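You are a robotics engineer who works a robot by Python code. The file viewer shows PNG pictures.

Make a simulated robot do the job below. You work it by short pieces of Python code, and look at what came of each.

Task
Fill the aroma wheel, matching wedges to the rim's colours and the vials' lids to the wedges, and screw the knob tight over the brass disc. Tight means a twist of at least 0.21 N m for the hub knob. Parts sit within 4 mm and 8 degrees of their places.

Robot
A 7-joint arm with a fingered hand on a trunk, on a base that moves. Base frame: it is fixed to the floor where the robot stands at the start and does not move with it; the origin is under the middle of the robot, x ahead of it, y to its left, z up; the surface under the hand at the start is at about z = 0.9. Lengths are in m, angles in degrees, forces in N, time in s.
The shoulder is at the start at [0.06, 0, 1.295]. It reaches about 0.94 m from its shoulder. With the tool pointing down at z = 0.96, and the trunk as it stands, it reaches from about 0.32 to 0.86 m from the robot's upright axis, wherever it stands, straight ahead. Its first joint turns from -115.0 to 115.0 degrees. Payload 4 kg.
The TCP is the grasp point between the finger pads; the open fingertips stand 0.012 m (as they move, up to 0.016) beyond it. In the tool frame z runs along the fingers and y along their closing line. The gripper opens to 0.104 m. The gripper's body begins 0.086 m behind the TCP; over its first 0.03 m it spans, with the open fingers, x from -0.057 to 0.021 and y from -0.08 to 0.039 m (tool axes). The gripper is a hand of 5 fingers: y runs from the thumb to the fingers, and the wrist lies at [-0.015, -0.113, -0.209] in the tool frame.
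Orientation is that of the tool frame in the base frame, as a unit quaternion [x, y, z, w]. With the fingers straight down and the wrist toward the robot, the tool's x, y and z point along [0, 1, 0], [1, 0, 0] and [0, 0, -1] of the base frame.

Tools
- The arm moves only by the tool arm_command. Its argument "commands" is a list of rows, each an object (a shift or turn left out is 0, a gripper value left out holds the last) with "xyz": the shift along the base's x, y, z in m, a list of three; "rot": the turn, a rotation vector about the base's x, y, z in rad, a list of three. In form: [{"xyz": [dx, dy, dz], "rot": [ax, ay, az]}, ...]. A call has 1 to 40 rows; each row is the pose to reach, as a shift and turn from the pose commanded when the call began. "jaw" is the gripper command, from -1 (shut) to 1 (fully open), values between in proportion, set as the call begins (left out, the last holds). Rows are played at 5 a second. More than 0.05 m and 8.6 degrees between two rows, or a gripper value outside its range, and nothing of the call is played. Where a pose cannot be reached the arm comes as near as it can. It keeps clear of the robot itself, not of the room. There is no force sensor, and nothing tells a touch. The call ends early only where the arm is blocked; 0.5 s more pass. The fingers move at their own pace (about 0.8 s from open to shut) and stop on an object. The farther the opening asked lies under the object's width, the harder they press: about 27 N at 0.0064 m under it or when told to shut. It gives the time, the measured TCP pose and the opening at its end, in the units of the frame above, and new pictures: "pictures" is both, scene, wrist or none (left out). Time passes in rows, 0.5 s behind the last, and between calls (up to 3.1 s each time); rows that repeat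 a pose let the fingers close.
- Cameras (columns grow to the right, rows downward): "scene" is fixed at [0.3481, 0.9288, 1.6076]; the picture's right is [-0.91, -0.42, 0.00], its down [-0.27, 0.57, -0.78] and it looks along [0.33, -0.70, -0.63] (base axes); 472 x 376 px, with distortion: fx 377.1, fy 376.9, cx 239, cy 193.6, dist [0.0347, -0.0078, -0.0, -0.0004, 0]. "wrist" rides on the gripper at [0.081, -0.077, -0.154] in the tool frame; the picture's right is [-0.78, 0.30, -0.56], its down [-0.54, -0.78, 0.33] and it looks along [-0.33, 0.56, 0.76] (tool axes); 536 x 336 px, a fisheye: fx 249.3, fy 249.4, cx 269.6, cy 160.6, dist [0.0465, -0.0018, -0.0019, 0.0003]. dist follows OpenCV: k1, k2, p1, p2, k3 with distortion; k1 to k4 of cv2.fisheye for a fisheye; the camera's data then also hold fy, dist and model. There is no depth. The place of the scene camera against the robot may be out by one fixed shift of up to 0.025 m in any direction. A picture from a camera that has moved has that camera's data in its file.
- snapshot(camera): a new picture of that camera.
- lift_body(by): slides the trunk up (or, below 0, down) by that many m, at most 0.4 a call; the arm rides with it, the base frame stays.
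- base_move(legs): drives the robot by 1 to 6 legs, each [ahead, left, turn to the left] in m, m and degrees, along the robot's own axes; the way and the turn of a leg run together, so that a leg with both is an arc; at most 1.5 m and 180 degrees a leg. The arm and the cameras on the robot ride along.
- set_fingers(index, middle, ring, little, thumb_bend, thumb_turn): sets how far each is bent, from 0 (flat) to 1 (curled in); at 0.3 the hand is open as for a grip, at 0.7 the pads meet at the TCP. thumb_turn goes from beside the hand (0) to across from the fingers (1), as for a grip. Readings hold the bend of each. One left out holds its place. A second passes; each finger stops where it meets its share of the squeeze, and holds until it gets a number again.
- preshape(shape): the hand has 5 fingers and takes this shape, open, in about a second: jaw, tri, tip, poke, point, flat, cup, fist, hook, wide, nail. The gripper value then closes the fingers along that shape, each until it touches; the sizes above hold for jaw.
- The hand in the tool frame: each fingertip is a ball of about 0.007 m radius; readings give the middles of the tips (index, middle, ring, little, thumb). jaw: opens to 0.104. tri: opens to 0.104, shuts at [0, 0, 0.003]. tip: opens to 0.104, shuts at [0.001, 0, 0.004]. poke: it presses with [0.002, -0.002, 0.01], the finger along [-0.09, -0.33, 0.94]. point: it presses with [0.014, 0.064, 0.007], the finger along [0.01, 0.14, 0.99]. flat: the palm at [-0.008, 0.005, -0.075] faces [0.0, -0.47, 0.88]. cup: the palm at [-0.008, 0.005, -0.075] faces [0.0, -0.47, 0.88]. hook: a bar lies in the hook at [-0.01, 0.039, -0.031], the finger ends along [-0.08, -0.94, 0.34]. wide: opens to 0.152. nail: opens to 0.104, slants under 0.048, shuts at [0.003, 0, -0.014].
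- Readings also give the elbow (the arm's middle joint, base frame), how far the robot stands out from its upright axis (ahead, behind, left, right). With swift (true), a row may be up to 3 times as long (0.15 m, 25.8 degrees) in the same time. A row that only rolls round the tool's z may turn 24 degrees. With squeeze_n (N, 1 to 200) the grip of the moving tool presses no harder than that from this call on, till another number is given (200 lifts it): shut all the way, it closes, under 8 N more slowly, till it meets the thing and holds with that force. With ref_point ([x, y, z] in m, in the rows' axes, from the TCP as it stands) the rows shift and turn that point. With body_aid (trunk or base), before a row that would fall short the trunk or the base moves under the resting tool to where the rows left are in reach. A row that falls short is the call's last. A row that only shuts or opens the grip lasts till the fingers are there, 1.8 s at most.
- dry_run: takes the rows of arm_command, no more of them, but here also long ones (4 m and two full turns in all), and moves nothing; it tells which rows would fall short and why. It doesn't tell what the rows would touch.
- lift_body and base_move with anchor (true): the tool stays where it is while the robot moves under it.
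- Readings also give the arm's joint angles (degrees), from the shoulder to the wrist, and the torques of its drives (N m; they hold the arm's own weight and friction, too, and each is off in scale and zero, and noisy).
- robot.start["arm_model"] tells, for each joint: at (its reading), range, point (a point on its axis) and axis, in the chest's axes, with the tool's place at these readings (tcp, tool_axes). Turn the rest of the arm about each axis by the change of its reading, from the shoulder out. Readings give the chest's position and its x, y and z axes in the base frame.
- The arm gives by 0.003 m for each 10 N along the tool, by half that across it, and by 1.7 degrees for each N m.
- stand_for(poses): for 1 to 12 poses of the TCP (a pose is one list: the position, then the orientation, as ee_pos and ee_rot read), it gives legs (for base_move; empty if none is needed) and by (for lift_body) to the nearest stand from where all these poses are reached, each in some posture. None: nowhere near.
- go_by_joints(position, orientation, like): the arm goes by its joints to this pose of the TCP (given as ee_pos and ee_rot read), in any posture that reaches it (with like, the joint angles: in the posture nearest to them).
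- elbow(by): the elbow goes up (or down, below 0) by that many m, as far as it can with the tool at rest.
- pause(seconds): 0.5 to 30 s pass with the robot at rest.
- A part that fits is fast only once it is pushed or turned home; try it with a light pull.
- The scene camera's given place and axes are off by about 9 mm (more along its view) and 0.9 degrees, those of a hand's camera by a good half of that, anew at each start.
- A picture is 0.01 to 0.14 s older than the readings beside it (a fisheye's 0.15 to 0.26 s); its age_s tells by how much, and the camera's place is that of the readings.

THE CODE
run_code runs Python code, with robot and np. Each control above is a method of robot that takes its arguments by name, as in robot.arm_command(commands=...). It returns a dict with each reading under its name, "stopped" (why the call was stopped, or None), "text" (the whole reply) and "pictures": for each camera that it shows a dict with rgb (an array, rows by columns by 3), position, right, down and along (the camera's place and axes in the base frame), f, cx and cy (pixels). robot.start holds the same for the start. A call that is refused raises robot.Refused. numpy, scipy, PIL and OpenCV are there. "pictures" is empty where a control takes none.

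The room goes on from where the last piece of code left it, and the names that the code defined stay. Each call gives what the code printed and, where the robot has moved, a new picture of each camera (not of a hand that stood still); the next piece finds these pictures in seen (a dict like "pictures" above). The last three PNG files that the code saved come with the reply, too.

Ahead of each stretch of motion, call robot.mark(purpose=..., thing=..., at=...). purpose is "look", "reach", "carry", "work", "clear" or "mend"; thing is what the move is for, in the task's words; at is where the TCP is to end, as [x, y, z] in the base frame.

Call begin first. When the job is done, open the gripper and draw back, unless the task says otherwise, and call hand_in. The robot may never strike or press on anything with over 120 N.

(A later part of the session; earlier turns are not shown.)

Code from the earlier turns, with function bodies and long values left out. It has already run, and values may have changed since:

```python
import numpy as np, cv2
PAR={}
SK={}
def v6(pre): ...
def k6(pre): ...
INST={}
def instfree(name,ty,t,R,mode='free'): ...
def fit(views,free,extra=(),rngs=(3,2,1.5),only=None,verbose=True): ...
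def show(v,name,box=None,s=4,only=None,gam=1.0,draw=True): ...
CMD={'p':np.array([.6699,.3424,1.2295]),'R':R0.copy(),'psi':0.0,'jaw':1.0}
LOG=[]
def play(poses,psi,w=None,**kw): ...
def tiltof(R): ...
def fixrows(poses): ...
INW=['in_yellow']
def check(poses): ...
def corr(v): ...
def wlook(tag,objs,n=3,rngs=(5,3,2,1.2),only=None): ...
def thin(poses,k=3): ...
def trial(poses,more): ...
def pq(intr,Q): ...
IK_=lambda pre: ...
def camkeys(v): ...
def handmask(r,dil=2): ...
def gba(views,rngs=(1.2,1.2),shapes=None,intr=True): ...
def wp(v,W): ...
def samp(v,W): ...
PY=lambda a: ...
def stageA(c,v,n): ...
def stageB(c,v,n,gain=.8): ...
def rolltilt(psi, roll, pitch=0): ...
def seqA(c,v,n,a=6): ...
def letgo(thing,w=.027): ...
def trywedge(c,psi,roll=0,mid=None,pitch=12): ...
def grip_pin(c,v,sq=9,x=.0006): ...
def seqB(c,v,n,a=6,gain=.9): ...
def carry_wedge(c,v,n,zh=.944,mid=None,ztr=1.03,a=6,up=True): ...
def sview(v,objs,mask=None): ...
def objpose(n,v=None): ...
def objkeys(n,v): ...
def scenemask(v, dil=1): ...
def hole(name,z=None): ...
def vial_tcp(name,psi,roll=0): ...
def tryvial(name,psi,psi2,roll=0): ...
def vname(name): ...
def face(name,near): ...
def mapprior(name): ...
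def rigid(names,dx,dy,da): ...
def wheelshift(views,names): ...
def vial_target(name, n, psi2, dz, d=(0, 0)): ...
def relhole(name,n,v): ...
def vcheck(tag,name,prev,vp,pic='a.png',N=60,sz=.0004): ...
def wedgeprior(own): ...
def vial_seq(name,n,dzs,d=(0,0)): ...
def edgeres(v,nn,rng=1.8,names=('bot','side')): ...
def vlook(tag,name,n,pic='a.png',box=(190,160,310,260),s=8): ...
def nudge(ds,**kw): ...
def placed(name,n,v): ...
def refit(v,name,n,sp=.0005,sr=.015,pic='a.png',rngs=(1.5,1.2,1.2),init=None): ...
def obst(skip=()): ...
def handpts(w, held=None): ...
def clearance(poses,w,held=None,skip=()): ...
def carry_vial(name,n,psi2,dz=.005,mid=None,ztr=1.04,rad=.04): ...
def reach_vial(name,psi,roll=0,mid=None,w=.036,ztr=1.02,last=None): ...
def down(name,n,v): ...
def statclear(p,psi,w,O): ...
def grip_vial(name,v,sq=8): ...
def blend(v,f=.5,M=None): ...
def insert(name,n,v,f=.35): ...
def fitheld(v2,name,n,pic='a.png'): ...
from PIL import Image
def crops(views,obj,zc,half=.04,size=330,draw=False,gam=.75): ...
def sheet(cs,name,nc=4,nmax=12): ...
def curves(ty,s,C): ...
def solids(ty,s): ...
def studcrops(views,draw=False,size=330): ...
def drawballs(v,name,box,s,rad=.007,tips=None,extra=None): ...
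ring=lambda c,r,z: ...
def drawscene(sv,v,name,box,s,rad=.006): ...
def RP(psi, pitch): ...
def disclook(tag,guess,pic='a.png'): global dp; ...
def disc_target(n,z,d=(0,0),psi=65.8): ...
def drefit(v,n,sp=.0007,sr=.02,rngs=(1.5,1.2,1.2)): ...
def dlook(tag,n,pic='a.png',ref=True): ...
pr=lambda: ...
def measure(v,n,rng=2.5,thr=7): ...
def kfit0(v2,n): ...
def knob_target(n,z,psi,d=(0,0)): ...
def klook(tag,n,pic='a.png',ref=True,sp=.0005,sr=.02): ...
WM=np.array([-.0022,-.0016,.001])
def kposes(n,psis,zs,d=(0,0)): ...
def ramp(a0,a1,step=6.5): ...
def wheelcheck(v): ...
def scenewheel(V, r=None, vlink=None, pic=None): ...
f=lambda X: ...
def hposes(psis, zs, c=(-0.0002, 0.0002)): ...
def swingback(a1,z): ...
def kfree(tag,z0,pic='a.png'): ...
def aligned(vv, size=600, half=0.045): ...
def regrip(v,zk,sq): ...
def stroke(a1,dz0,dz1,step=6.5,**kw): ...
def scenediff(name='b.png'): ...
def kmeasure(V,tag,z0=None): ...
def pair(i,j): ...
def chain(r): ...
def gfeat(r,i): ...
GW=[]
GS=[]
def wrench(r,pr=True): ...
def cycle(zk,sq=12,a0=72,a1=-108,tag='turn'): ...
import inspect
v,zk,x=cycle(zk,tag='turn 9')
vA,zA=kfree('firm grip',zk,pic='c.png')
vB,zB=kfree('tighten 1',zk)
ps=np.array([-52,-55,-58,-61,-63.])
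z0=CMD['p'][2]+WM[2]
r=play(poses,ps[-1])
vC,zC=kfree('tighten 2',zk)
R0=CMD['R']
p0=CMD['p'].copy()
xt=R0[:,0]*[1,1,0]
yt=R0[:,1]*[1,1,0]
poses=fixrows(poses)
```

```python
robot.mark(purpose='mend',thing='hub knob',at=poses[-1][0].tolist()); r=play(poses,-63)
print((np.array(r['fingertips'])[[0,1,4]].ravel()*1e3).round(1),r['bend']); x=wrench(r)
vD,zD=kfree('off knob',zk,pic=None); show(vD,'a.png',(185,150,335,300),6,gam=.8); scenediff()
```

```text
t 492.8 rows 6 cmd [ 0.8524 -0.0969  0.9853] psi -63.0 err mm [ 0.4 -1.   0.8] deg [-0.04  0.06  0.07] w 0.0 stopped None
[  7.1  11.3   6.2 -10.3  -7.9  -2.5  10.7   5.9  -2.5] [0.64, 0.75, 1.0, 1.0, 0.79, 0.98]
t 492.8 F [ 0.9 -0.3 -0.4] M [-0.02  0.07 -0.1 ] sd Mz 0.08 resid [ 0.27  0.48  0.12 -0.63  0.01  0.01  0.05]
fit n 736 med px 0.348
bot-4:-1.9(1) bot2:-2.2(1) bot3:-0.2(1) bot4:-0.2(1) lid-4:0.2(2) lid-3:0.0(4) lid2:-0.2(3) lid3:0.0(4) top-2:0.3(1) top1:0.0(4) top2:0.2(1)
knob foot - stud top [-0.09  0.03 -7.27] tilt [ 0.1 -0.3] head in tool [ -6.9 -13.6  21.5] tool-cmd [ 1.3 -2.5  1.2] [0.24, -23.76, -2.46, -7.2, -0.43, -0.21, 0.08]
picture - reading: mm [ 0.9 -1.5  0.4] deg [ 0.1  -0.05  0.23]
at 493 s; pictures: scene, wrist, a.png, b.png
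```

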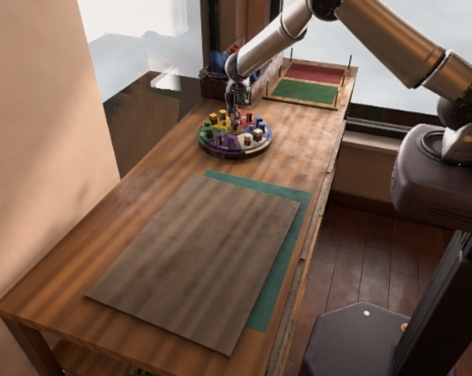

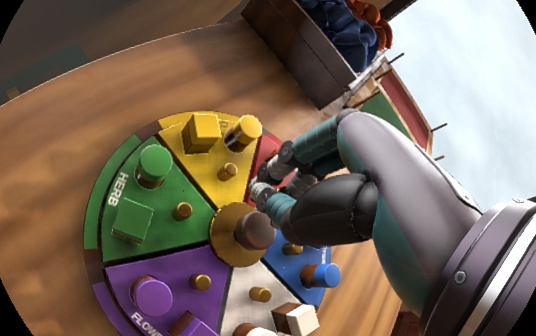

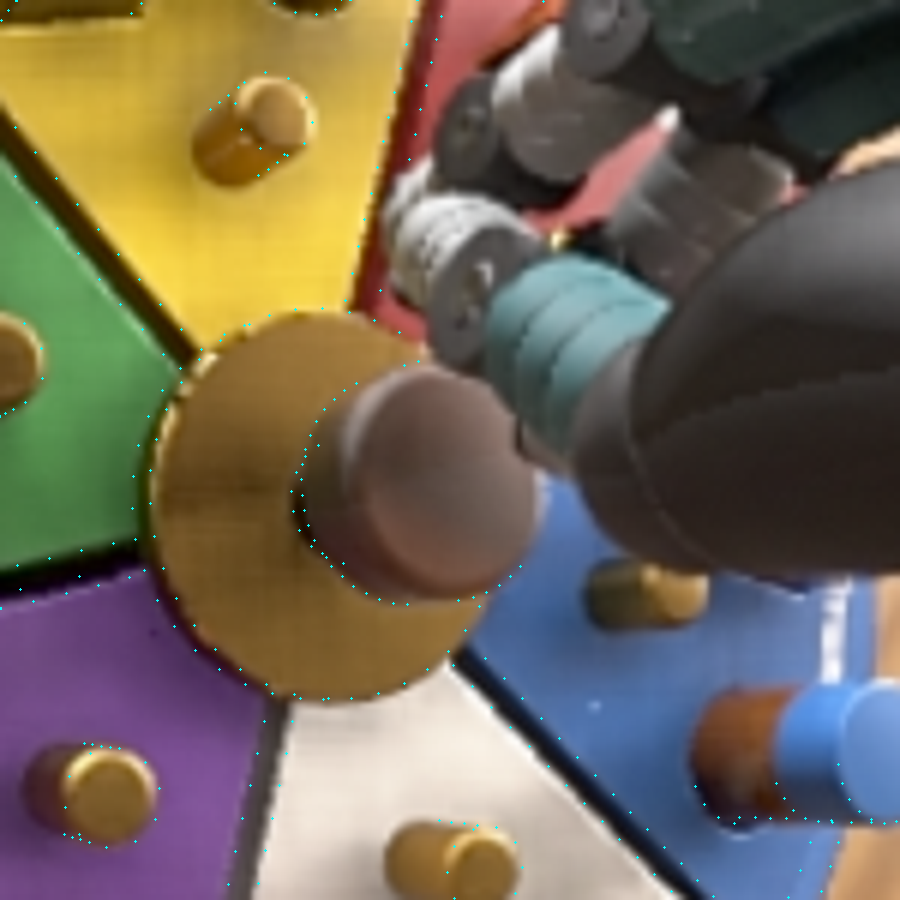

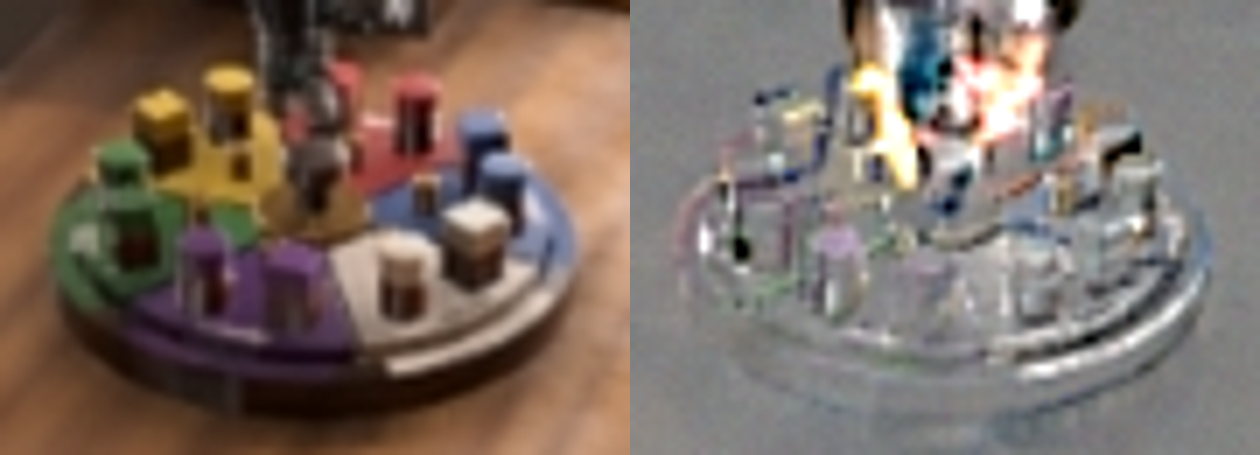

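```python
print(GS)
ez=np.array([L['er'] for L in LOG]); print(len(LOG),'er z sd',ez[:,2].std().round(3),'mean',ez[:,2].mean().round(3)); print(np.sort(ez[:,2]).round(2)[[0,1,2,3,4,-8,-7,-6,-5,-4,-3,-2,-1]])
for k in [-7,-5,-4,-3,-2,-1]:
    r_=LOG[k]['r']; ch,tcp=chain(r_); J=np.array([np.r_[np.cross(ax,tcp-P),ax] for ax,P,_ in ch]); print(r_['time'],LOG[k]['psi'],r_['joint angles']); 
    if k in(-7,-3,-1): print(J.round(3))
for L in LOG[-34:]:
    r_=L['r']; e=np.array([r_['joint torques'][i]-gfeat(r_,i)@GW[i] for i in range(7)]); print('%.1f psi %6.1f'%(r_['time'],L['psi']),(L['e']*1e3).round(1),L['er'].round(2),e.round(2),r_['gripper_width'],r_['joint angles'][4:])
```

```text
[np.float64(0.4281654548348651), np.float64(0.5484503381211919), np.float64(0.2672943792060235), np.float64(0.3127552869228416), np.float64(0.05397196140922708), np.float64(0.08271426481756793), np.float64(0.04027317485361075)]
199 er z sd 0.15 mean -0.019
[-0.35 -0.33 -0.33 -0.32 -0.32  0.23  0.25  0.25  0.25  0.25  0.26  0.28  0.71]
473.7 72 [43.6, 93.5, 79.6, 31.2, -44.5, 79.8, -91.1]
[[-0.201 -0.614 -0.001 -0.001  0.002 -1.   ]
 [-0.203  0.194 -0.583  0.69   0.724  0.001]
 [ 0.181  0.164  0.277  0.723 -0.688 -0.063]
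 [-0.062  0.398 -0.025  0.169  0.088  0.982]
 [ 0.062  0.197  0.116  0.965 -0.215 -0.147]
 [-0.225  0.068  0.013  0.26   0.744  0.615]
 [-0.03   0.022  0.009  0.194  0.584 -0.788]]
483.8 -25 [18.2, 57.5, 0.3, 80.6, -48.2, 6.4, 53.2]
486.0 -25 [18.3, 57.5, 0.4, 80.6, -48.2, 6.5, 53.2]
488.1 -50 [3.5, 60.2, -15.0, 77.3, -38.7, 17.6, 76.2]
[[-0.199 -0.616 -0.    -0.001  0.001 -1.   ]
 [-0.282  0.018 -0.626  0.061  0.998  0.001]
 [ 0.114  0.55  -0.139  0.867 -0.053  0.496]
 [-0.476  0.015 -0.332  0.187  0.956 -0.224]
 [ 0.006  0.071 -0.024  0.642 -0.292 -0.709]
 [-0.2   -0.118 -0.04  -0.319  0.74  -0.593]
 [ 0.035  0.014  0.009  0.401 -0.462 -0.791]]
489.7 -63.0 [0.0, 62.8, -18.4, 72.7, -33.5, 27.7, 84.9]
492.8 -63 [1.6, 61.4, -16.8, 70.7, -32.5, 30.5, 81.6]
[[-0.208 -0.624 -0.    -0.001  0.001 -1.   ]
 [-0.263  0.008 -0.629  0.028  1.     0.001]
 [ 0.106  0.529 -0.167  0.878 -0.025  0.478]
 [-0.461 -0.009 -0.334  0.165  0.953 -0.253]
 [-0.001  0.106 -0.049  0.714 -0.292 -0.636]
 [-0.217 -0.087 -0.029 -0.227  0.763 -0.605]
 [ 0.037  0.006  0.009  0.279 -0.544 -0.791]]
358.0 psi   70.2 [-1.8 -2.4  1.3] [ 0.03 -0.03  0.25] [ 0.87  1.78 -0.88  0.3  -0.26  0.03 -0.02] 0.0224 [-45.3, 76.5, -90.5]
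358.8 psi   69.8 [-0.8 -2.5  5.3] [ 0.24  0.   -0.22] [-0.51  7.14 -2.77 -0.47 -0.97 -0.63 -0.19] 0.0227 [-45.1, 75.8, -90.5]
362.6 psi  -20.0 [ 0.1 -3.1  4. ] [ 0.05 -0.18  0.21] [-0.64  3.42  0.38  1.2   0.11  0.11  0.02] 0.025 [-54.2, 3.7, 52.5]
366.2 psi -105.0 [-1.7 -1.9  4.1] [-0.31  0.15  0.07] [ 0.9   3.6   0.92 -0.47  0.39 -0.86  0.11] 0.025 [-22.3, 67.7, 108.6]
371.6 psi   70.0 [-2.9 -2.6  1.8] [ 0.32 -0.26  0.08] [-0.14  0.68 -0.09  0.06  0.07  0.11 -0.08] 0.0487 [-46.7, 77.5, -90.8]
372.3 psi   70.0 [-1.6 -3.1  0.4] [ 0.22 -0.13 -0.04] [ 0.4  -0.03  0.24 -0.15 -0.   -0.02  0.02] 0.0323 [-46.6, 77.6, -90.7]
376.3 psi  -20.0 [-3.1 -1.4  2.2] [0.09 0.21 0.21] [-0.28  1.71 -0.25  1.67  0.11  0.33 -0.02] 0.0246 [-68.9, 4.5, 64.4]
380.2 psi -105.0 [-2.9 -1.8  2.2] [ 0.17  0.45 -0.18] [ 0.22  2.77  1.37 -0.44  0.33 -0.7   0.04] 0.0236 [-33.8, 68.0, 113.6]
385.8 psi   72.0 [-1.7 -1.8 -1.3] [-0.02 -0.22 -0.06] [-0.01  0.35 -0.25 -0.26  0.1   0.12 -0.02] 0.0492 [-46.6, 79.7, -92.5]
387.9 psi   72.0 [-1.5 -1.5 -1.4] [-0.02 -0.22 -0.19] [ 1.81 -0.14 -0.39 -0.62 -0.44 -0.01 -0.06] 0.0253 [-46.6, 79.6, -92.4]
394.0 psi -108.0 [-2.8 -2.3  1.1] [-0.13  0.01 -0.06] [-0.58  1.79  1.62  0.19  0.5  -0.37 -0.01] 0.0256 [-20.9, 68.8, 111.2]
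400.5 psi   72.0 [-1.4 -2.5 -1.3] [ 0.11 -0.12 -0.19] [-0.12  0.69  0.05 -0.48  0.05  0.1  -0.09] 0.0486 [-45.6, 79.4, -92.5]
402.9 psi   72.0 [-1.8 -2.9 -1.3] [-0.   -0.1  -0.19] [-0.    0.3   0.03  0.74  0.14  0.31  0.11] 0.0229 [-45.6, 79.3, -92.4]
409.1 psi -108.0 [-3.4 -1.7  2.4] [ 0.25  0.18 -0.06] [-0.52  0.72  0.1   0.05  0.09 -0.36  0.1 ] 0.0226 [-29.2, 70.3, 113.8]
415.4 psi   72.0 [-2.8 -2.5  0.6] [-0.02 -0.22 -0.06] [-0.24  0.23  0.12 -0.49  0.03  0.11 -0.04] 0.049 [-46.5, 79.4, -91.5]
417.1 psi   72.0 [-2.7 -2.6  0.7] [-0.02 -0.22 -0.06] [ 0.11  0.12 -0.05 -0.11  0.08  0.1  -0.01] 0.0215 [-46.5, 79.4, -91.4]
423.2 psi -108.0 [-0.6 -0.8  1.8] [-0.2   0.25 -0.3 ] [-1.11  3.46  1.43  0.87  0.89  0.28 -0.07] 0.0222 [-23.4, 70.0, 111.7]
429.5 psi   72.0 [-2.2 -2.5  0.7] [ 0.33 -0.16 -0.06] [-0.55  0.63  0.28 -0.39  0.03  0.1  -0.02] 0.0484 [-45.3, 79.6, -91.8]
431.3 psi   72.0 [-1.3 -1.2  0.4] [ 0.2  -0.25 -0.06] [ 1.04 -0.51 -0.06 -0.77 -0.19 -0.18 -0.08] 0.024 [-45.3, 79.6, -91.7]
437.4 psi -108.0 [-0.9 -2.5  1.5] [-0.22  0.14 -0.06] [-0.82  2.62  1.7   0.61  0.71  0.33 -0.06] 0.0227 [-19.7, 69.4, 110.2]
443.7 psi   72.0 [-0.5 -2.   1.7] [-0.04 -0.33  0.05] [-0.39  0.55 -0.09 -0.16  0.04  0.08  0.  ] 0.049 [-44.7, 79.3, -92.1]
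445.7 psi   72.0 [-0.8 -1.9  1.3] [-0.02 -0.22 -0.06] [ 0.25 -0.42  0.36 -0.59 -0.03 -0.18 -0.04] 0.025 [-44.7, 79.3, -92.0]
451.7 psi -108.0 [-2.4 -1.2  2.9] [0.   0.11 0.17] [-1.15  0.84  1.13 -1.55  0.41 -0.57  0.06] 0.0239 [-25.1, 69.8, 111.9]
457.3 psi   72.0 [-1.3 -2.1  1.1] [ 0.13 -0.01 -0.06] [-0.3   0.63  0.51 -0.53  0.09  0.07 -0.03] 0.0487 [-45.4, 80.1, -91.3]
459.4 psi   72.0 [-1.9 -1.6  0.8] [ 0.13 -0.01 -0.06] [ 1.26 -0.29 -0.23 -0.37 -0.29 -0.12  0.01] 0.0232 [-45.3, 80.1, -91.3]
465.4 psi -108.0 [-2.  -1.6  0.5] [-0.45  0.18  0.05] [-1.02  1.76  1.1  -1.6   0.45 -0.89  0.13] 0.0242 [-22.2, 69.6, 110.8]
471.8 psi   72.0 [-1.7 -2.9  0.5] [ 0.09 -0.24 -0.08] [-0.44  0.56  0.15  0.16  0.09  0.12  0.  ] 0.0498 [-44.5, 79.8, -91.1]
473.7 psi   72.0 [-2.1 -2.1  0.3] [ 0.09 -0.24 -0.08] [ 0.13  0.12 -0.04 -0.54 -0.07  0.22 -0.01] 0.025 [-44.5, 79.8, -91.1]
479.8 psi -108.0 [-1.5 -1.5  3.4] [ 0.08 -0.14  0.17] [ 0.6   3.33  1.24  0.47  0.56 -0.03  0.13] 0.024 [-19.1, 69.3, 109.4]
483.8 psi  -25.0 [-0.7 -0.5  1.5] [-0.47  0.07 -0.01] [ 0.32  0.03  0.15 -0.42 -0.08 -0.09 -0.06] 0.0499 [-48.2, 6.4, 53.2]
486.0 psi  -25.0 [-0.9  0.   1.4] [-0.12  0.16 -0.07] [ 0.31 -0.35  0.36 -1.3  -0.04 -0.18 -0.02] 0.0223 [-48.2, 6.5, 53.2]
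488.1 psi  -50.0 [ 0.2 -0.3  1.9] [ 0.19 -0.    0.71] [ 0.97  2.23 -0.25  0.88  0.2   0.49  0.15] 0.0215 [-38.7, 17.6, 76.2]
489.7 psi  -63.0 [ 2.7 -5.5  0.9] [-0.01 -0.05  0.18] [-2.31  2.53  2.25  4.94  0.65  1.8  -0.27] 0.018 [-33.5, 27.7, 84.9]
492.8 psi  -63.0 [ 0.4 -1.   0.8] [-0.04  0.06  0.07] [ 0.27  0.48  0.12 -0.63  0.01  0.01  0.05] 0.0 [-32.5, 30.5, 81.6]
at 493 s; pictures: none, as the robot has not moved
```

```python
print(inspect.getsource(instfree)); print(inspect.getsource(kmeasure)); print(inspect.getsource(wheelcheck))
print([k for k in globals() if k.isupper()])
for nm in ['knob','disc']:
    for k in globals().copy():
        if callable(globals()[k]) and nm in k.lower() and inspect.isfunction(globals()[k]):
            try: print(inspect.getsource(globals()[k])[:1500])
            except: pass
print(objpose('p_disc'),objpose('p_knob'))
```

```text
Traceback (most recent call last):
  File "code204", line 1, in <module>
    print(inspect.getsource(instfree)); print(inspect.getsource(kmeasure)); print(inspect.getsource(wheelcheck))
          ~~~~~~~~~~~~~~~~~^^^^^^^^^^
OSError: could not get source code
at 493 s; pictures: none, as the robot has not moved
```

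```python
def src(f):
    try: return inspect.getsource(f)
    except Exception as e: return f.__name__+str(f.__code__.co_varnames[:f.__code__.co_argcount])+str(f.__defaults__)
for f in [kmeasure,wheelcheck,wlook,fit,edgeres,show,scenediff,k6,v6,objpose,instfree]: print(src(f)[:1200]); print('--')
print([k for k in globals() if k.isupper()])
print(objpose('p_disc'),objpose('p_knob'))
```

```text
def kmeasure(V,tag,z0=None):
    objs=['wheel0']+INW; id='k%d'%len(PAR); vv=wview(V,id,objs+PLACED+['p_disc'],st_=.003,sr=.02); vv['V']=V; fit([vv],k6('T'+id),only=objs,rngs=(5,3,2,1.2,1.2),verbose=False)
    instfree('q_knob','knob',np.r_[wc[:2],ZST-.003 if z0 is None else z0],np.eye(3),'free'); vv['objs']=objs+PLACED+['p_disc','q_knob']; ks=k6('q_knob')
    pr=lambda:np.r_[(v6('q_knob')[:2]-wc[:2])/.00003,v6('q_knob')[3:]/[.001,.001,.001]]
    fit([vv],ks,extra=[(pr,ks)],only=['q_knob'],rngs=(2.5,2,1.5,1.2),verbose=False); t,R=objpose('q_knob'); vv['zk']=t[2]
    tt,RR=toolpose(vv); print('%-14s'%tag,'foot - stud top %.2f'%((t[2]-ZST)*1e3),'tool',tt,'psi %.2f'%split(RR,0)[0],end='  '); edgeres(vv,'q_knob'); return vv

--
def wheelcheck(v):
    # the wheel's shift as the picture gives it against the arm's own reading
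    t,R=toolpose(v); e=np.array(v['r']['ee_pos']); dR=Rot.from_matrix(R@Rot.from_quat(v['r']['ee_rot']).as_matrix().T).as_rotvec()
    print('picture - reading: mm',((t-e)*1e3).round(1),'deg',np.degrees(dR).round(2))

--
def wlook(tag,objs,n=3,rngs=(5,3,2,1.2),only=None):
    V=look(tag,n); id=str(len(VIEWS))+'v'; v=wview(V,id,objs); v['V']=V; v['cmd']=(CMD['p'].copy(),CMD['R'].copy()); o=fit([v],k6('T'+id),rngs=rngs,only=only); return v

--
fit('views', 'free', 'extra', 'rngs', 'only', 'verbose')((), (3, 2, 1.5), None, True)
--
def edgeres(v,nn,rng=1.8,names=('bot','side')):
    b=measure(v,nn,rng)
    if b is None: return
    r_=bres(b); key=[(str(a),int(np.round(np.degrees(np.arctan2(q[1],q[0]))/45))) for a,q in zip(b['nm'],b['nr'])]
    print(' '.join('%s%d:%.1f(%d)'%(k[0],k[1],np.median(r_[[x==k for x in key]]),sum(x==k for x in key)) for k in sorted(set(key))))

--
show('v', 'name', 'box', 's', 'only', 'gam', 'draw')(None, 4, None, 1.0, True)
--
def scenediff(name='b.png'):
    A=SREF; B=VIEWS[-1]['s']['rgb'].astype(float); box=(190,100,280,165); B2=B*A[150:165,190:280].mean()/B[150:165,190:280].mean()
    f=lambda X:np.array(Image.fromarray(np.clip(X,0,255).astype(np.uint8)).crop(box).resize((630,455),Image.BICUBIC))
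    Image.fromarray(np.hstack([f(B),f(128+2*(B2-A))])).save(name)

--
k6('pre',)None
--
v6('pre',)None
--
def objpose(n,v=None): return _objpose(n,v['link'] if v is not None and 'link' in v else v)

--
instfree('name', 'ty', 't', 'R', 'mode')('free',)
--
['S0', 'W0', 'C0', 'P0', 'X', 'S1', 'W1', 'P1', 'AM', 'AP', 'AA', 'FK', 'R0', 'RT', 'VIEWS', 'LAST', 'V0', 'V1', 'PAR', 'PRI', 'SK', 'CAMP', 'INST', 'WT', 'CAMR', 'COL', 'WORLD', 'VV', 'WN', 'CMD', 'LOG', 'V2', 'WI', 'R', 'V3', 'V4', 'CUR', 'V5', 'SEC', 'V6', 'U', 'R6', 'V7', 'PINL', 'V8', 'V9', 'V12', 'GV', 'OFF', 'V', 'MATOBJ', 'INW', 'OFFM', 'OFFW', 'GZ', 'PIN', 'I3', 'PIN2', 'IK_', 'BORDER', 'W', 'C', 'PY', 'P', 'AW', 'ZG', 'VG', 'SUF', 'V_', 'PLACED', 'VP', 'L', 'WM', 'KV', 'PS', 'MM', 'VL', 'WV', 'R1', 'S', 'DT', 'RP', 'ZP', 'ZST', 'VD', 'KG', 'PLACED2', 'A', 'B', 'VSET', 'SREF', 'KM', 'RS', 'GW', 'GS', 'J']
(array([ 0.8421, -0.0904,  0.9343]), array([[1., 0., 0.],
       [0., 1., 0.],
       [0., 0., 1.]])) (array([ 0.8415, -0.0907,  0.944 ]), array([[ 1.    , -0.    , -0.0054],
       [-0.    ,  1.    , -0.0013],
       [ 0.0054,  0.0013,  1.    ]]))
at 493 s; pictures: none, as the robot has not moved
```

```python
print({k:(round(float(PAR[k]),4)) for k in PAR if any(s in k.lower() for s in('disc','knob')) or k.startswith(('d_','k_','kn','di'))})
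print(INST.get('disc') if isinstance(INST,dict) else None)
print([ (k,INST[k] if not isinstance(INST[k],dict) else list(INST[k].keys())) for k in INST if 'knob' in k or 'disc' in k])
print(type(SK), list(SK.keys())[:20] if isinstance(SK,dict) else '')
print([k for k in PAR if not k.startswith('T')][:140])
```

```text
{'disc.r': 0.0289, 'disc.h': 0.0071, 'disc.hr': 0.0046, 'knob.r': 0.0158, 'knob.h': 0.0291, 'knob.lh': 0.0139, 'knob.b': 0.0091, 'disc0.x': 0.8517, 'disc0.y': 0.165, 'disc0.c': 0.0, 'knob0.x': 0.6242, 'knob0.y': 0.1977, 'knob0.c': 0.0, 'knob.f': 0.003, 'knob.g': 0.0015, 'p_disc.x': 0.8421, 'p_disc.y': -0.0904, 'p_disc.z': 0.9343, 'p_disc.a': 0.0, 'p_disc.b': 0.0, 'p_disc.c': 0.0, 'p_knob.x': 0.8415, 'p_knob.y': -0.0907, 'p_knob.z': 0.944, 'p_knob.a': 0.0013, 'p_knob.b': -0.0054, 'p_knob.c': 0.0, 'Tk1746hover knob.x': 0.0003, 'Tk1746hover knob.y': 0.0, 'Tk1746hover knob.z': -0.0001, 'Tk1746hover knob.a': -0.0025, 'Tk1746hover knob.b': 0.0014, 'Tk1746hover knob.c': 0.0005, 'q_knob.x': 0.8416, 'q_knob.y': -0.0908, 'q_knob.z': 0.9437, 'q_knob.a': -0.0, 'q_knob.b': -0.0, 'q_knob.c': -0.0, 'Tk1758enter knob.x': -0.0002, 'Tk1758enter knob.y': 0.0003, 'Tk1758enter knob.z': 0.0004, 'Tk1758enter knob.a': -0.0022, 'Tk1758enter knob.b': 0.0017, 'Tk1758enter knob.c': 0.0001, 'Tk1764set knob.x': -0.0008, 'Tk1764set knob.y': -0.0001, 'Tk1764set knob.z': 0.0002, 'Tk1764set knob.a': -0.0029, 'Tk1764set knob.b': 0.0019, 'Tk1764set knob.c': 0.0017}
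None
[('disc0', ['ty', 'mode', 'z']), ('knob0', ['ty', 'mode', 'z']), ('p_disc', ['ty', 'mode', 'R']), ('p_knob', ['ty', 'mode', 'R']), ('q_knob', ['ty', 'mode', 'R'])]
<class 'dict'> ['wedge', 'vr', 'vs', 'disc', 'knob', 'mat', 'wheel']
['wedge.h', 'wedge.Ro', 'wedge.xi', 'wedge.g', 'wedge.rx', 'wedge.ry', 'wedge.rr', 'wedge.sx', 'wedge.sy', 'wedge.ss', 'wedge.sphi', 'wedge.px', 'wedge.pr', 'wedge.ph', 'vr.h', 'vr.lh', 'vr.l', 'vr.b', 'vs.h', 'vs.lh', 'vs.l', 'vs.b', 'disc.r', 'disc.h', 'disc.hr', 'knob.r', 'knob.h', 'knob.lh', 'knob.b', 'mat.a', 'mat.b', 'wheel.Ro', 'wheel.Ri', 'wheel.h', 'wheel.ca', 'wheel.Rb', 'zmat', 'ztab', 'w_purple.x', 'w_purple.y', 'w_purple.c', 'vr_purple.x', 'vr_purple.y', 'vr_purple.c', 'vs_purple.x', 'vs_purple.y', 'vs_purple.c', 'w_red.x', 'w_red.y', 'w_red.c', 'vr_red.x', 'vr_red.y', 'vr_red.c', 'vs_red.x', 'vs_red.y', 'vs_red.c', 'w_yellow.x', 'w_yellow.y', 'w_yellow.c', 'vr_yellow.x', 'vr_yellow.y', 'vr_yellow.c', 'vs_yellow.x', 'vs_yellow.y', 'vs_yellow.c', 'w_white.x', 'w_white.y', 'w_white.c', 'vr_white.x', 'vr_white.y', 'vr_white.c', 'vs_white.x', 'vs_white.y', 'vs_white.c', 'w_green.x', 'w_green.y', 'w_green.c', 'vr_green.x', 'vr_green.y', 'vr_green.c', 'vs_green.x', 'vs_green.y', 'vs_green.c', 'w_blue.x', 'w_blue.y', 'w_blue.c', 'vr_blue.x', 'vr_blue.y', 'vr_blue.c', 'vs_blue.x', 'vs_blue.y', 'vs_blue.c', 'disc0.x', 'disc0.y', 'disc0.c', 'knob0.x', 'knob0.y', 'knob0.c', 'mat0.x', 'mat0.y', 'mat0.c', 'wheel0.x', 'wheel0.y', 'wheel0.c', 'sc.x', 'sc.y', 'sc.z', 'sc.a', 'sc.b', 'sc.c', 'he.x', 'he.y', 'he.z', 'he.a', 'he.b', 'he.c', 'wy_4.x', 'wy_4.y', 'wy_4.z', 'wy_4.a', 'wy_4.b', 'wy_4.c', 'wy_h.x', 'wy_h.y', 'wy_h.z', 'wy_h.a', 'wy_h.b', 'wy_h.c', 'wheel.hr', 'wheel.hh', 'wheel.tr', 'wheel.th', 'wheel.sh', 'wheel.sw', 'wy_h6.x', 'wy_h6.y',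 'wy_h6.z', 'wy_h6.a', 'wy_h6.b', 'wy_h6.c']
at 493 s; pictures: none, as the robot has not moved
```

```python
print({k:round(float(PAR[k]),4) for k in ['wedge.h','wheel.h','wheel.hr','wheel.hh','wheel.tr','wheel.th','wheel.sh','wheel.sw','ztab','zmat']})
print([ (c,round(float(objpose(c)[0][2]),4)) for c in INW])
keep={k:PAR[k] for k in PAR}
vs_=[v,vA,vB,vC,vD]
ks=['p_disc.x','p_disc.y','p_disc.z','p_disc.a','p_disc.b']
fit(vs_,ks,only=['p_disc'],rngs=(3,2,1.5,1.2)); t,R=objpose('p_disc'); print('disc',t,'top',t[2]+PAR['disc.h'],tiltof(R)[0])
for v_ in vs_: edgeres(v_,'p_disc')
ks=['p_knob.x','p_knob.y','p_knob.z']; PAR['p_knob.a']=PAR['p_knob.b']=0
fit(vs_,ks,only=['p_knob'],rngs=(2.5,2,1.5,1.2)); print('knob',objpose('p_knob')[0])
for v_ in vs_: edgeres(v_,'p_knob')
ims=[]
for v_ in [v,vB,vC,vD]:
    im=v_['V']['w']['img']; c=np.clip((im[190:245,228:283]/160.)**.6*255,0,255).astype(np.uint8); ims.append(np.array(Image.fromarray(c).resize((550,550),Image.BICUBIC)))
Image.fromarray(np.vstack([np.hstack(ims[:2]),np.hstack(ims[2:])])).save('a.png')
show(vC,'b.png',(225,185,295,255),14,gam=.6)
```

```text
{'wedge.h': 0.0196, 'wheel.h': 0.0218, 'wheel.hr': 0.0173, 'wheel.hh': 0.0279, 'wheel.tr': 0.004, 'wheel.th': 0.0461, 'wheel.sh': 0.0199, 'wheel.sw': 0.0016, 'ztab': 0.9051, 'zmat': 0.9112}
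[('in_yellow', 0.9151), ('in_blue', 0.9151), ('in_green', 0.9151), ('in_purple', 0.9151), ('in_red', 0.9151), ('in_white', 0.9151)]
fit n 172 med px 0.246
disc [ 0.8414 -0.0902  0.9346] top 0.9417388991781945 [0.0094 1.6353]
bot-4:0.7(1) bot-3:-0.3(1) bot2:-0.1(3) bot3:0.4(2) bot4:-0.1(1) top-4:0.1(2) top-3:0.5(5) top-2:-0.7(3) top2:0.3(2) top3:0.3(5) top4:0.1(3)
bot-4:0.5(2) bot2:0.0(3) bot3:-0.2(5) bot4:0.2(3) top-4:0.3(2) top-3:-0.1(5) top-2:-0.3(3) top2:-1.3(2) top3:0.7(5) top4:-0.1(3)
bot-3:-0.1(1) bot2:-0.1(4) bot3:0.0(5) bot4:0.3(2) top-4:-0.2(3) top-3:-0.2(4) top-2:-0.1(3) top2:-0.8(2) top3:-0.2(5) top4:-0.4(2)
bot-3:0.9(2) bot2:-0.1(4) bot3:0.0(5) bot4:-0.0(2) top-4:0.1(2) top-3:-0.1(5) top-2:0.2(2) top1:0.0(3) top2:-0.6(4) top3:0.2(5) top4:-0.1(3)
bot-3:-0.0(2) bot2:-0.0(3) bot3:0.0(5) bot4:0.2(2) top-4:-0.2(2) top-3:-0.2(5) top-2:0.0(5) top-1:0.5(1) top1:0.1(5) top2:-0.4(4) top3:0.4(5) top4:0.0(3)
fit n 88 med px 0.197
knob [ 0.8411 -0.0913  0.9429]
bot3:-0.6(1) bot4:-0.1(1) lid-4:-0.1(2) lid-3:-0.1(3) top0:0.0(5) top1:0.1(3)
bot-4:-0.7(1) bot-3:0.0(1) bot3:-0.2(2) bot4:0.3(1) lid-4:-0.3(2) lid-3:-0.0(3) top0:-0.3(4) top1:0.1(4)
bot-4:-0.2(1) bot3:-0.0(3) bot4:-0.7(2) lid-4:0.1(2) lid-3:-0.0(2) top0:-0.4(7) top1:0.2(3)
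bot-4:-0.7(2) bot-3:-1.4(1) bot3:-0.2(2) bot4:-0.6(1) lid-4:-1.5(1) lid-3:0.5(2) lid2:-1.0(4) lid3:0.1(3)
bot-4:-2.1(1) bot3:-0.3(1) bot4:-0.3(1) lid-4:0.1(2) lid-3:-0.1(4) lid2:-0.2(3) lid3:0.0(4) top-2:0.2(1) top1:-0.1(4) top2:0.1(1)
at 493 s; pictures: a.png, b.png
```

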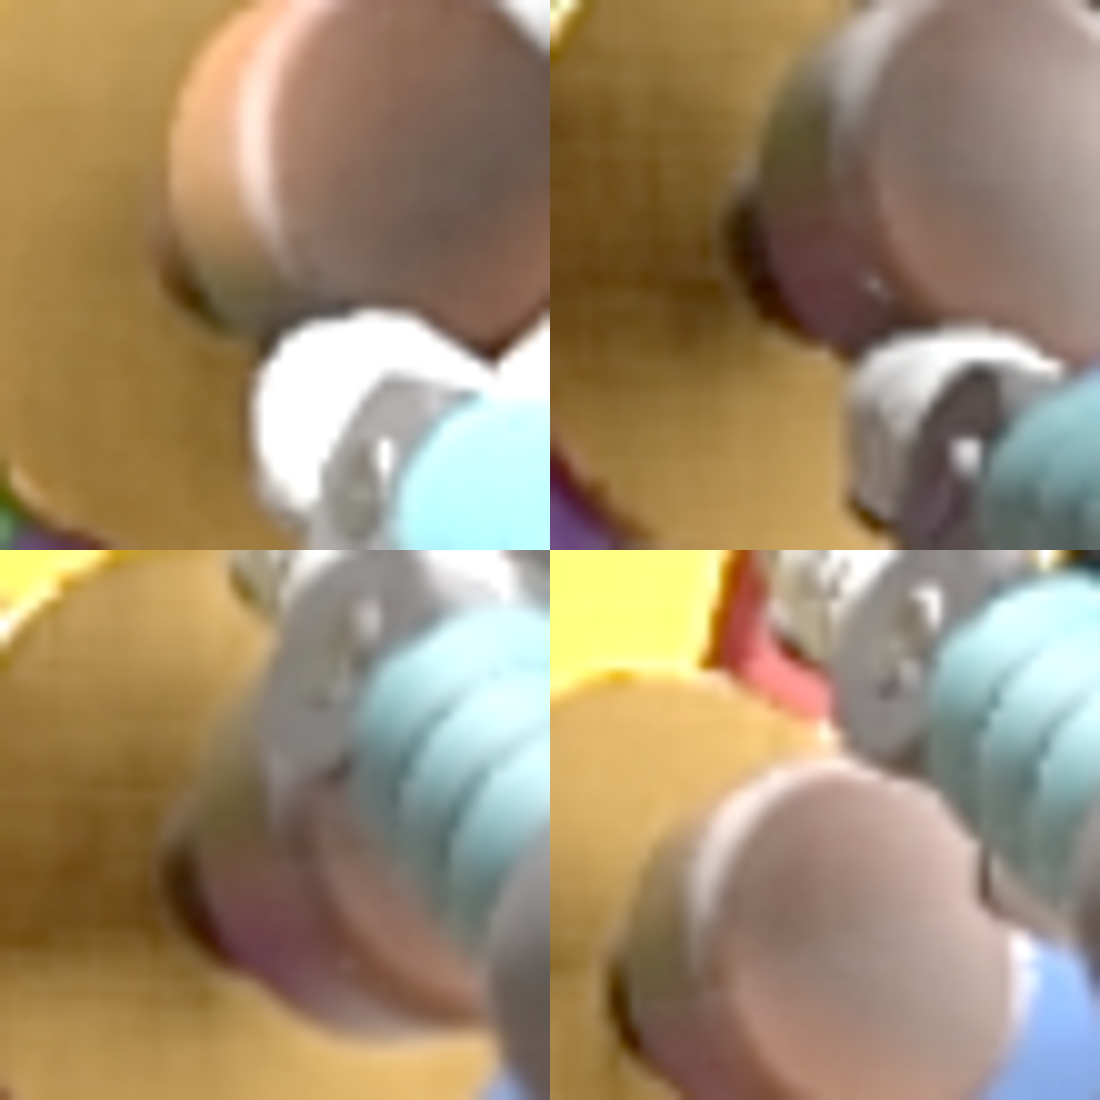

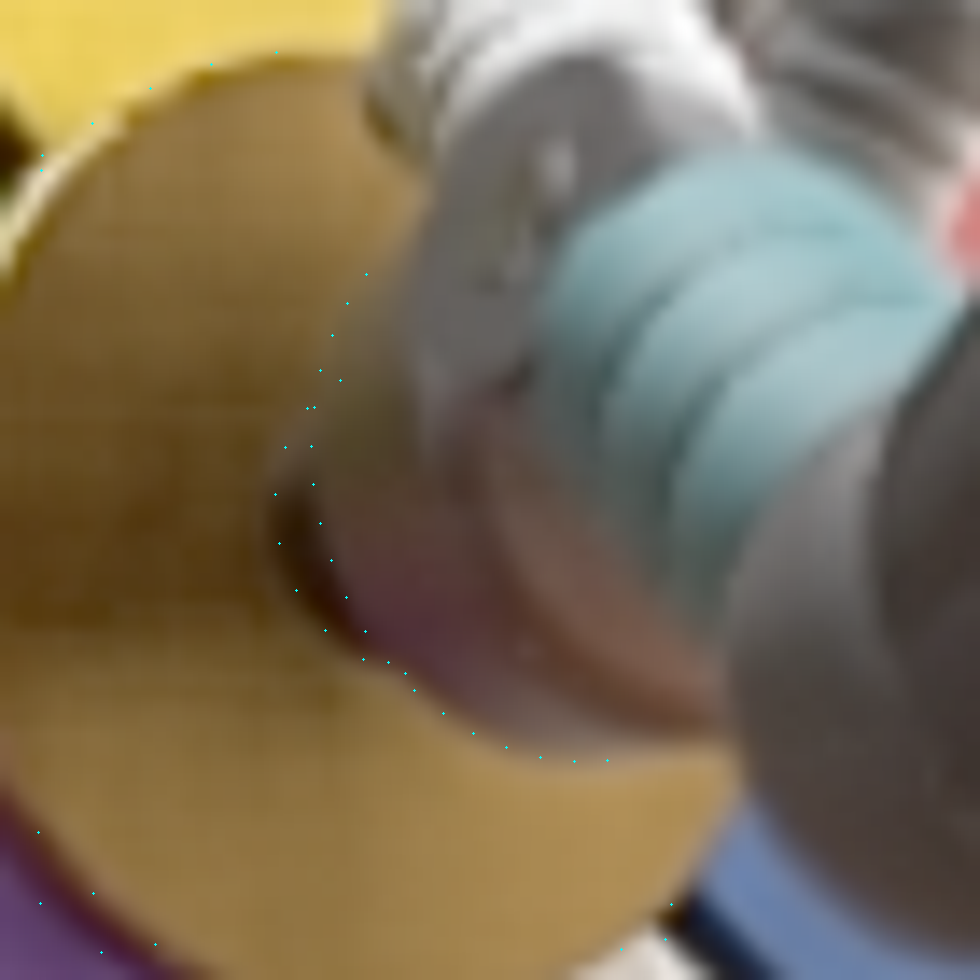

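```python
for k in keep: PAR[k]=keep[k]
WM=np.array([-.0005,-.0024,.001]); ZK=.9435
p0=CMD['p'].copy(); pe,Re=hposes([-58],[.9652])[0]
poses=[]
for f,z,s_ in [(0,.9860,-63),(.1,.9865,-62.5),(.5,.9865,-61),(.9,.984,-59),(1,.978,-58),(1,.971,-58),(1,.9662,-58),(1,pe[2],-58)]:
    poses.append((np.r_[p0[:2]+(pe[:2]-p0[:2])*f,z],RP(s_,.8)))
poses=fixrows(poses); assert check(poses); clearance(poses,.05)
robot.mark(purpose='mend',thing='hub knob',at=poses[-1][0].tolist()); r=play(poses,-58,w=.048)
print((np.array(r['fingertips'])[[0,1,4]].ravel()*1e3).round(1),r['bend']); x=wrench(r)
vE,zE=kfree('over knob',ZK)
```

```text
clearance 22.6 mm ('p_vs_green', array([ 0.842, -0.091,  0.965]))
t 496.3 rows 15 cmd [ 0.8423 -0.0883  0.9642] psi -58.0 err mm [-1.4 -1.5  1.6] deg [ 0.17 -0.01  0.01] w 0.0494 stopped None
[  9.1  30.3   4.5  -7.9  31.1   3.    0.2 -33.6   2.3] [0.51, 0.52, 0.95, 0.96, 0.5, 1.0]
t 496.3 F [ 0.5  0.3 -0.5] M [-0.08  0.02  0.02] sd Mz 0.08 resid [-0.38  0.73  0.42 -0.32  0.01 -0.09  0.  ]
fit n 712 med px 0.344
bot-4:-0.1(1) bot2:-0.7(1) bot3:-0.7(2) bot4:0.4(1) lid-4:0.3(1) lid-3:-0.0(5) lid2:0.2(4) lid3:0.2(1) top-3:-0.0(1) top-2:-0.4(3) top-1:0.1(4) top0:0.0(6) top1:-0.0(5) top2:-0.8(1)
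knob foot - stud top [-0.02 -0.05 -8.08] tilt [ 0.1 -0. ] head in tool [-1.8 -0.6  1.2] tool-cmd [ 0.4 -3.9  0.9] [-0.42, -26.55, -1.9, -6.99, -0.76, 0.27, 0.03]
picture - reading: mm [ 1.9 -2.5 -0.7] deg [-0.06 -0.11  0.22]
at 496 s; pictures: scene, wrist, a.png
```

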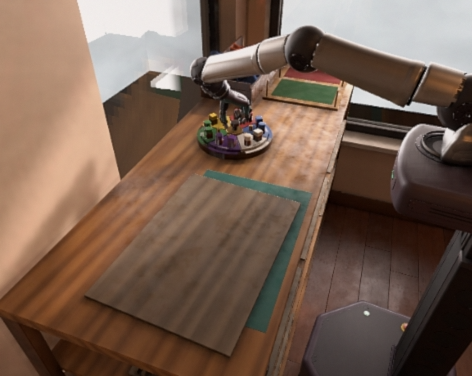

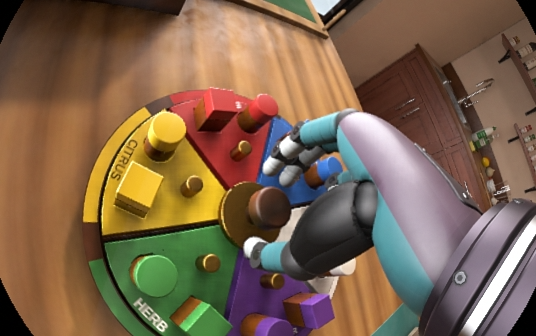

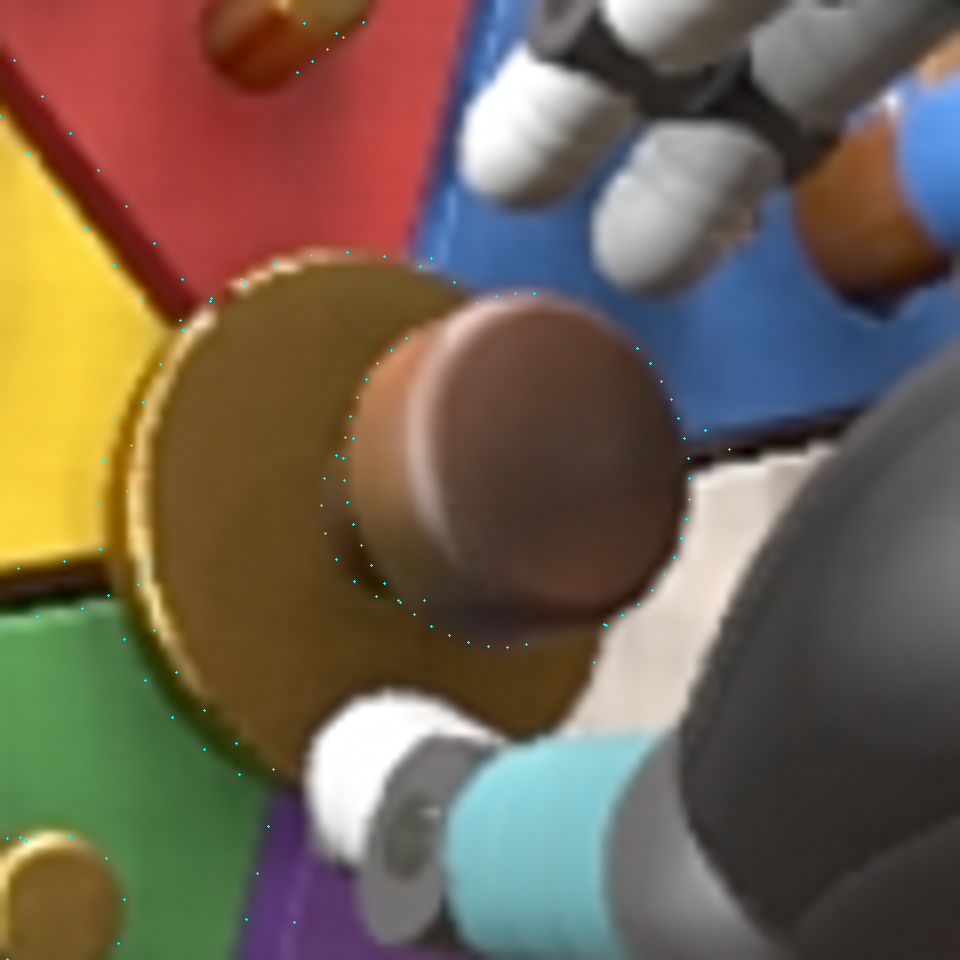

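```python
R0=np.array([[0.,1,0],[1,0,0],[0,0,-1]]); assert np.allclose(RP(-63,.8),LOG[-2]['R'],atol=1e-3)
CMD['psi']=-121; LOG[-1]['psi']=-121; WM=np.array([.0005,-.0030,.001])
r=swingback(-72,.9652); x=wrench(r)
vE,zE=kfree('over knob 2',ZK)
```

```text
t 498.6 rows 10 cmd [ 0.8412 -0.0875  0.9642] psi -72.0 err mm [-1.1 -1.3  1. ] deg [-0.05  0.23 -0.17] w 0.0494 stopped None
t 498.6 F [ 0.  -0.2 -0. ] M [ 0.   -0.02  0.11] sd Mz 0.08 resid [ 0.52 -0.44  0.36  0.1  -0.11 -0.08 -0.07]
fit n 721 med px 0.335
bot-4:0.1(1) bot3:-0.2(2) bot4:-0.1(2) lid-4:-1.2(1) lid-3:-0.0(5) lid2:0.1(4) lid3:0.1(2) top-2:0.2(4) top-1:-0.1(2) top0:0.1(8) top1:-0.0(5)
knob foot - stud top [-0.04  0.02 -7.6 ] tilt [ 0.  -0.1] head in tool [-0.5  0.3  0.3] tool-cmd [ 0.7 -2.8  0.5] [0.5, -24.79, -2.58, -6.09, -0.62, -0.13, -0.04]
picture - reading: mm [ 1.8 -1.5 -0.5] deg [ 0.01 -0.18 -0.68]
at 499 s; pictures: scene, wrist, a.png
```

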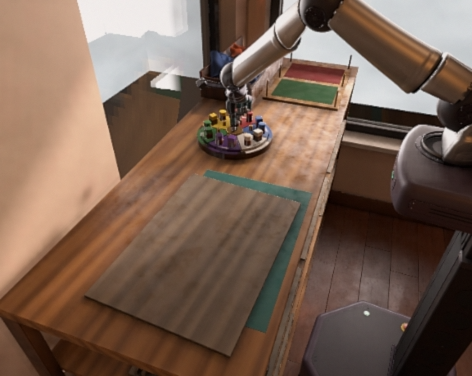

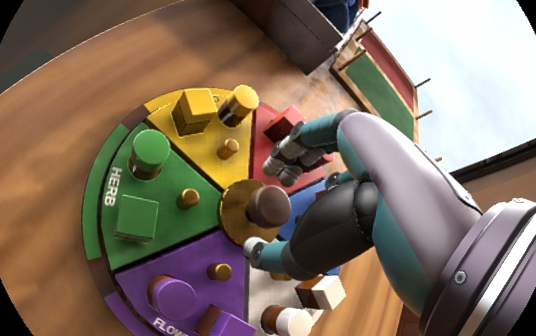

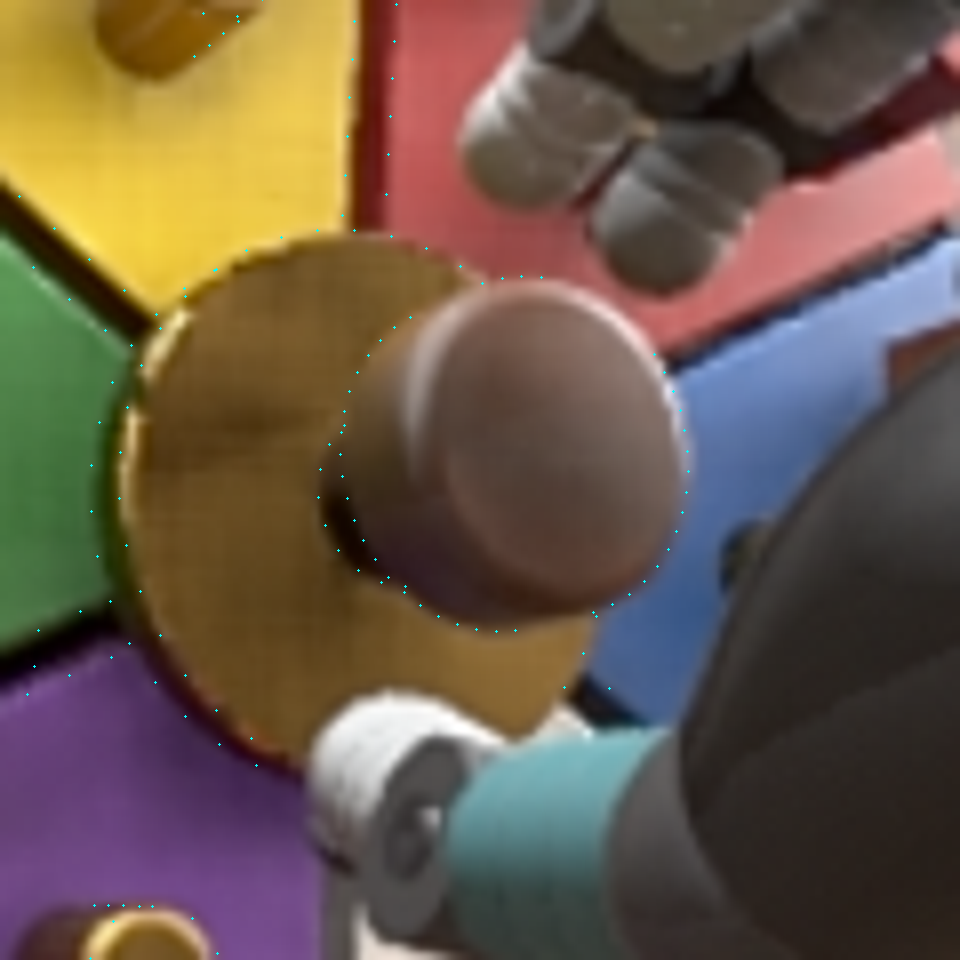

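```python
tips=lambda r:print((np.array(r['fingertips'])[[0,1,4]].ravel()*1e3).round(1),r['bend'])
robot.mark(purpose='reach',thing='hub knob',at=CMD['p'].tolist())
r=play([(CMD['p'],CMD['R'])],CMD['psi'],w=0,squeeze_n=27); tips(r); x0=wrench(r)
vF,zF=kfree('firm grip 2',ZK,pic='c.png')
def twist(ps):
    z0=CMD['p'][2]+WM[2]; poses=fixrows(hposes(ps,[z0]*len(ps))); assert check(poses)
    robot.mark(purpose='work',thing='hub knob',at=poses[-1][0].tolist()); r=play(poses,ps[-1]); tips(r); return r,wrench(r)
r,x=twist([-74,-77.5,-81.5,-85,-88.])
vG,zG=kfree('tighten 3',ZK); scenediff()
```

```text
t 500.6 rows 1 cmd [ 0.8412 -0.0875  0.9642] psi -72.0 err mm [-1.6 -1.5  1.3] deg [-0.05  0.23 -0.17] w 0.0236 stopped None
[  7.9  18.    4.1  -9.   18.1   2.5   0.2 -20.1   3.1] [0.61, 0.62, 0.99, 1.0, 0.6, 1.0]
t 500.6 F [-0.  -0.6 -0.5] M [ 0.    0.08 -0.06] sd Mz 0.08 resid [ 0.91  0.81  0.01 -0.28 -0.02  0.22 -0.02]
fit n 718 med px 0.347
bot-4:-0.8(1) bot-3:-1.1(1) bot3:-0.5(1) bot4:-0.2(2) lid-4:0.5(2) lid-3:0.5(1) top0:0.0(5) top1:-0.1(3)
knob foot - stud top [-0.04  0.05 -7.6 ] tilt [ 0.  -0.2] head in tool [0.  0.5 0.3] tool-cmd [ 0.2 -2.7  0.5] [0.89, -23.51, -2.94, -6.46, -0.53, 0.17, 0.01]
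picture - reading: mm [ 1.7 -1.3 -0.8] deg [ 0.02 -0.15  0.11]
t 502.2 rows 5 cmd [ 0.8412 -0.0876  0.9642] psi -88.0 err mm [-0.1 -1.8  0.7] deg [-0.35  0.13  0.63] w 0.0208 stopped None
[  9.1  17.3   4.3 -10.   18.3   3.4  -5.3 -18.9   2.4] [0.63, 0.62, 1.0, 1.0, 0.62, 1.0]
t 502.2 F [-3.4 -0.1 -0.6] M [ 0.    0.04 -0.32] sd Mz 0.08 resid [ 0.92  1.85 -0.37  1.52  0.27  1.02  0.09]
fit n 735 med px 0.365
bot-4:0.1(1) bot3:-0.1(2) bot4:0.2(2) lid-4:0.6(1) lid-3:-0.0(1) top0:-0.2(4) top1:0.0(3)
knob foot - stud top [-0.05  0.08 -7.76] tilt [-0.  -0.2] head in tool [-1.7  0.5  0.6] tool-cmd [ 1.9 -2.5  0.6] [0.9, -23.31, -3.46, -4.74, -0.38, 1.1, 0.12]
picture - reading: mm [ 2.  -0.7 -0.1] deg [ 0.15 -0.03  0.05]
at 503 s; pictures: scene, wrist, c.png, a.png, b.png
```

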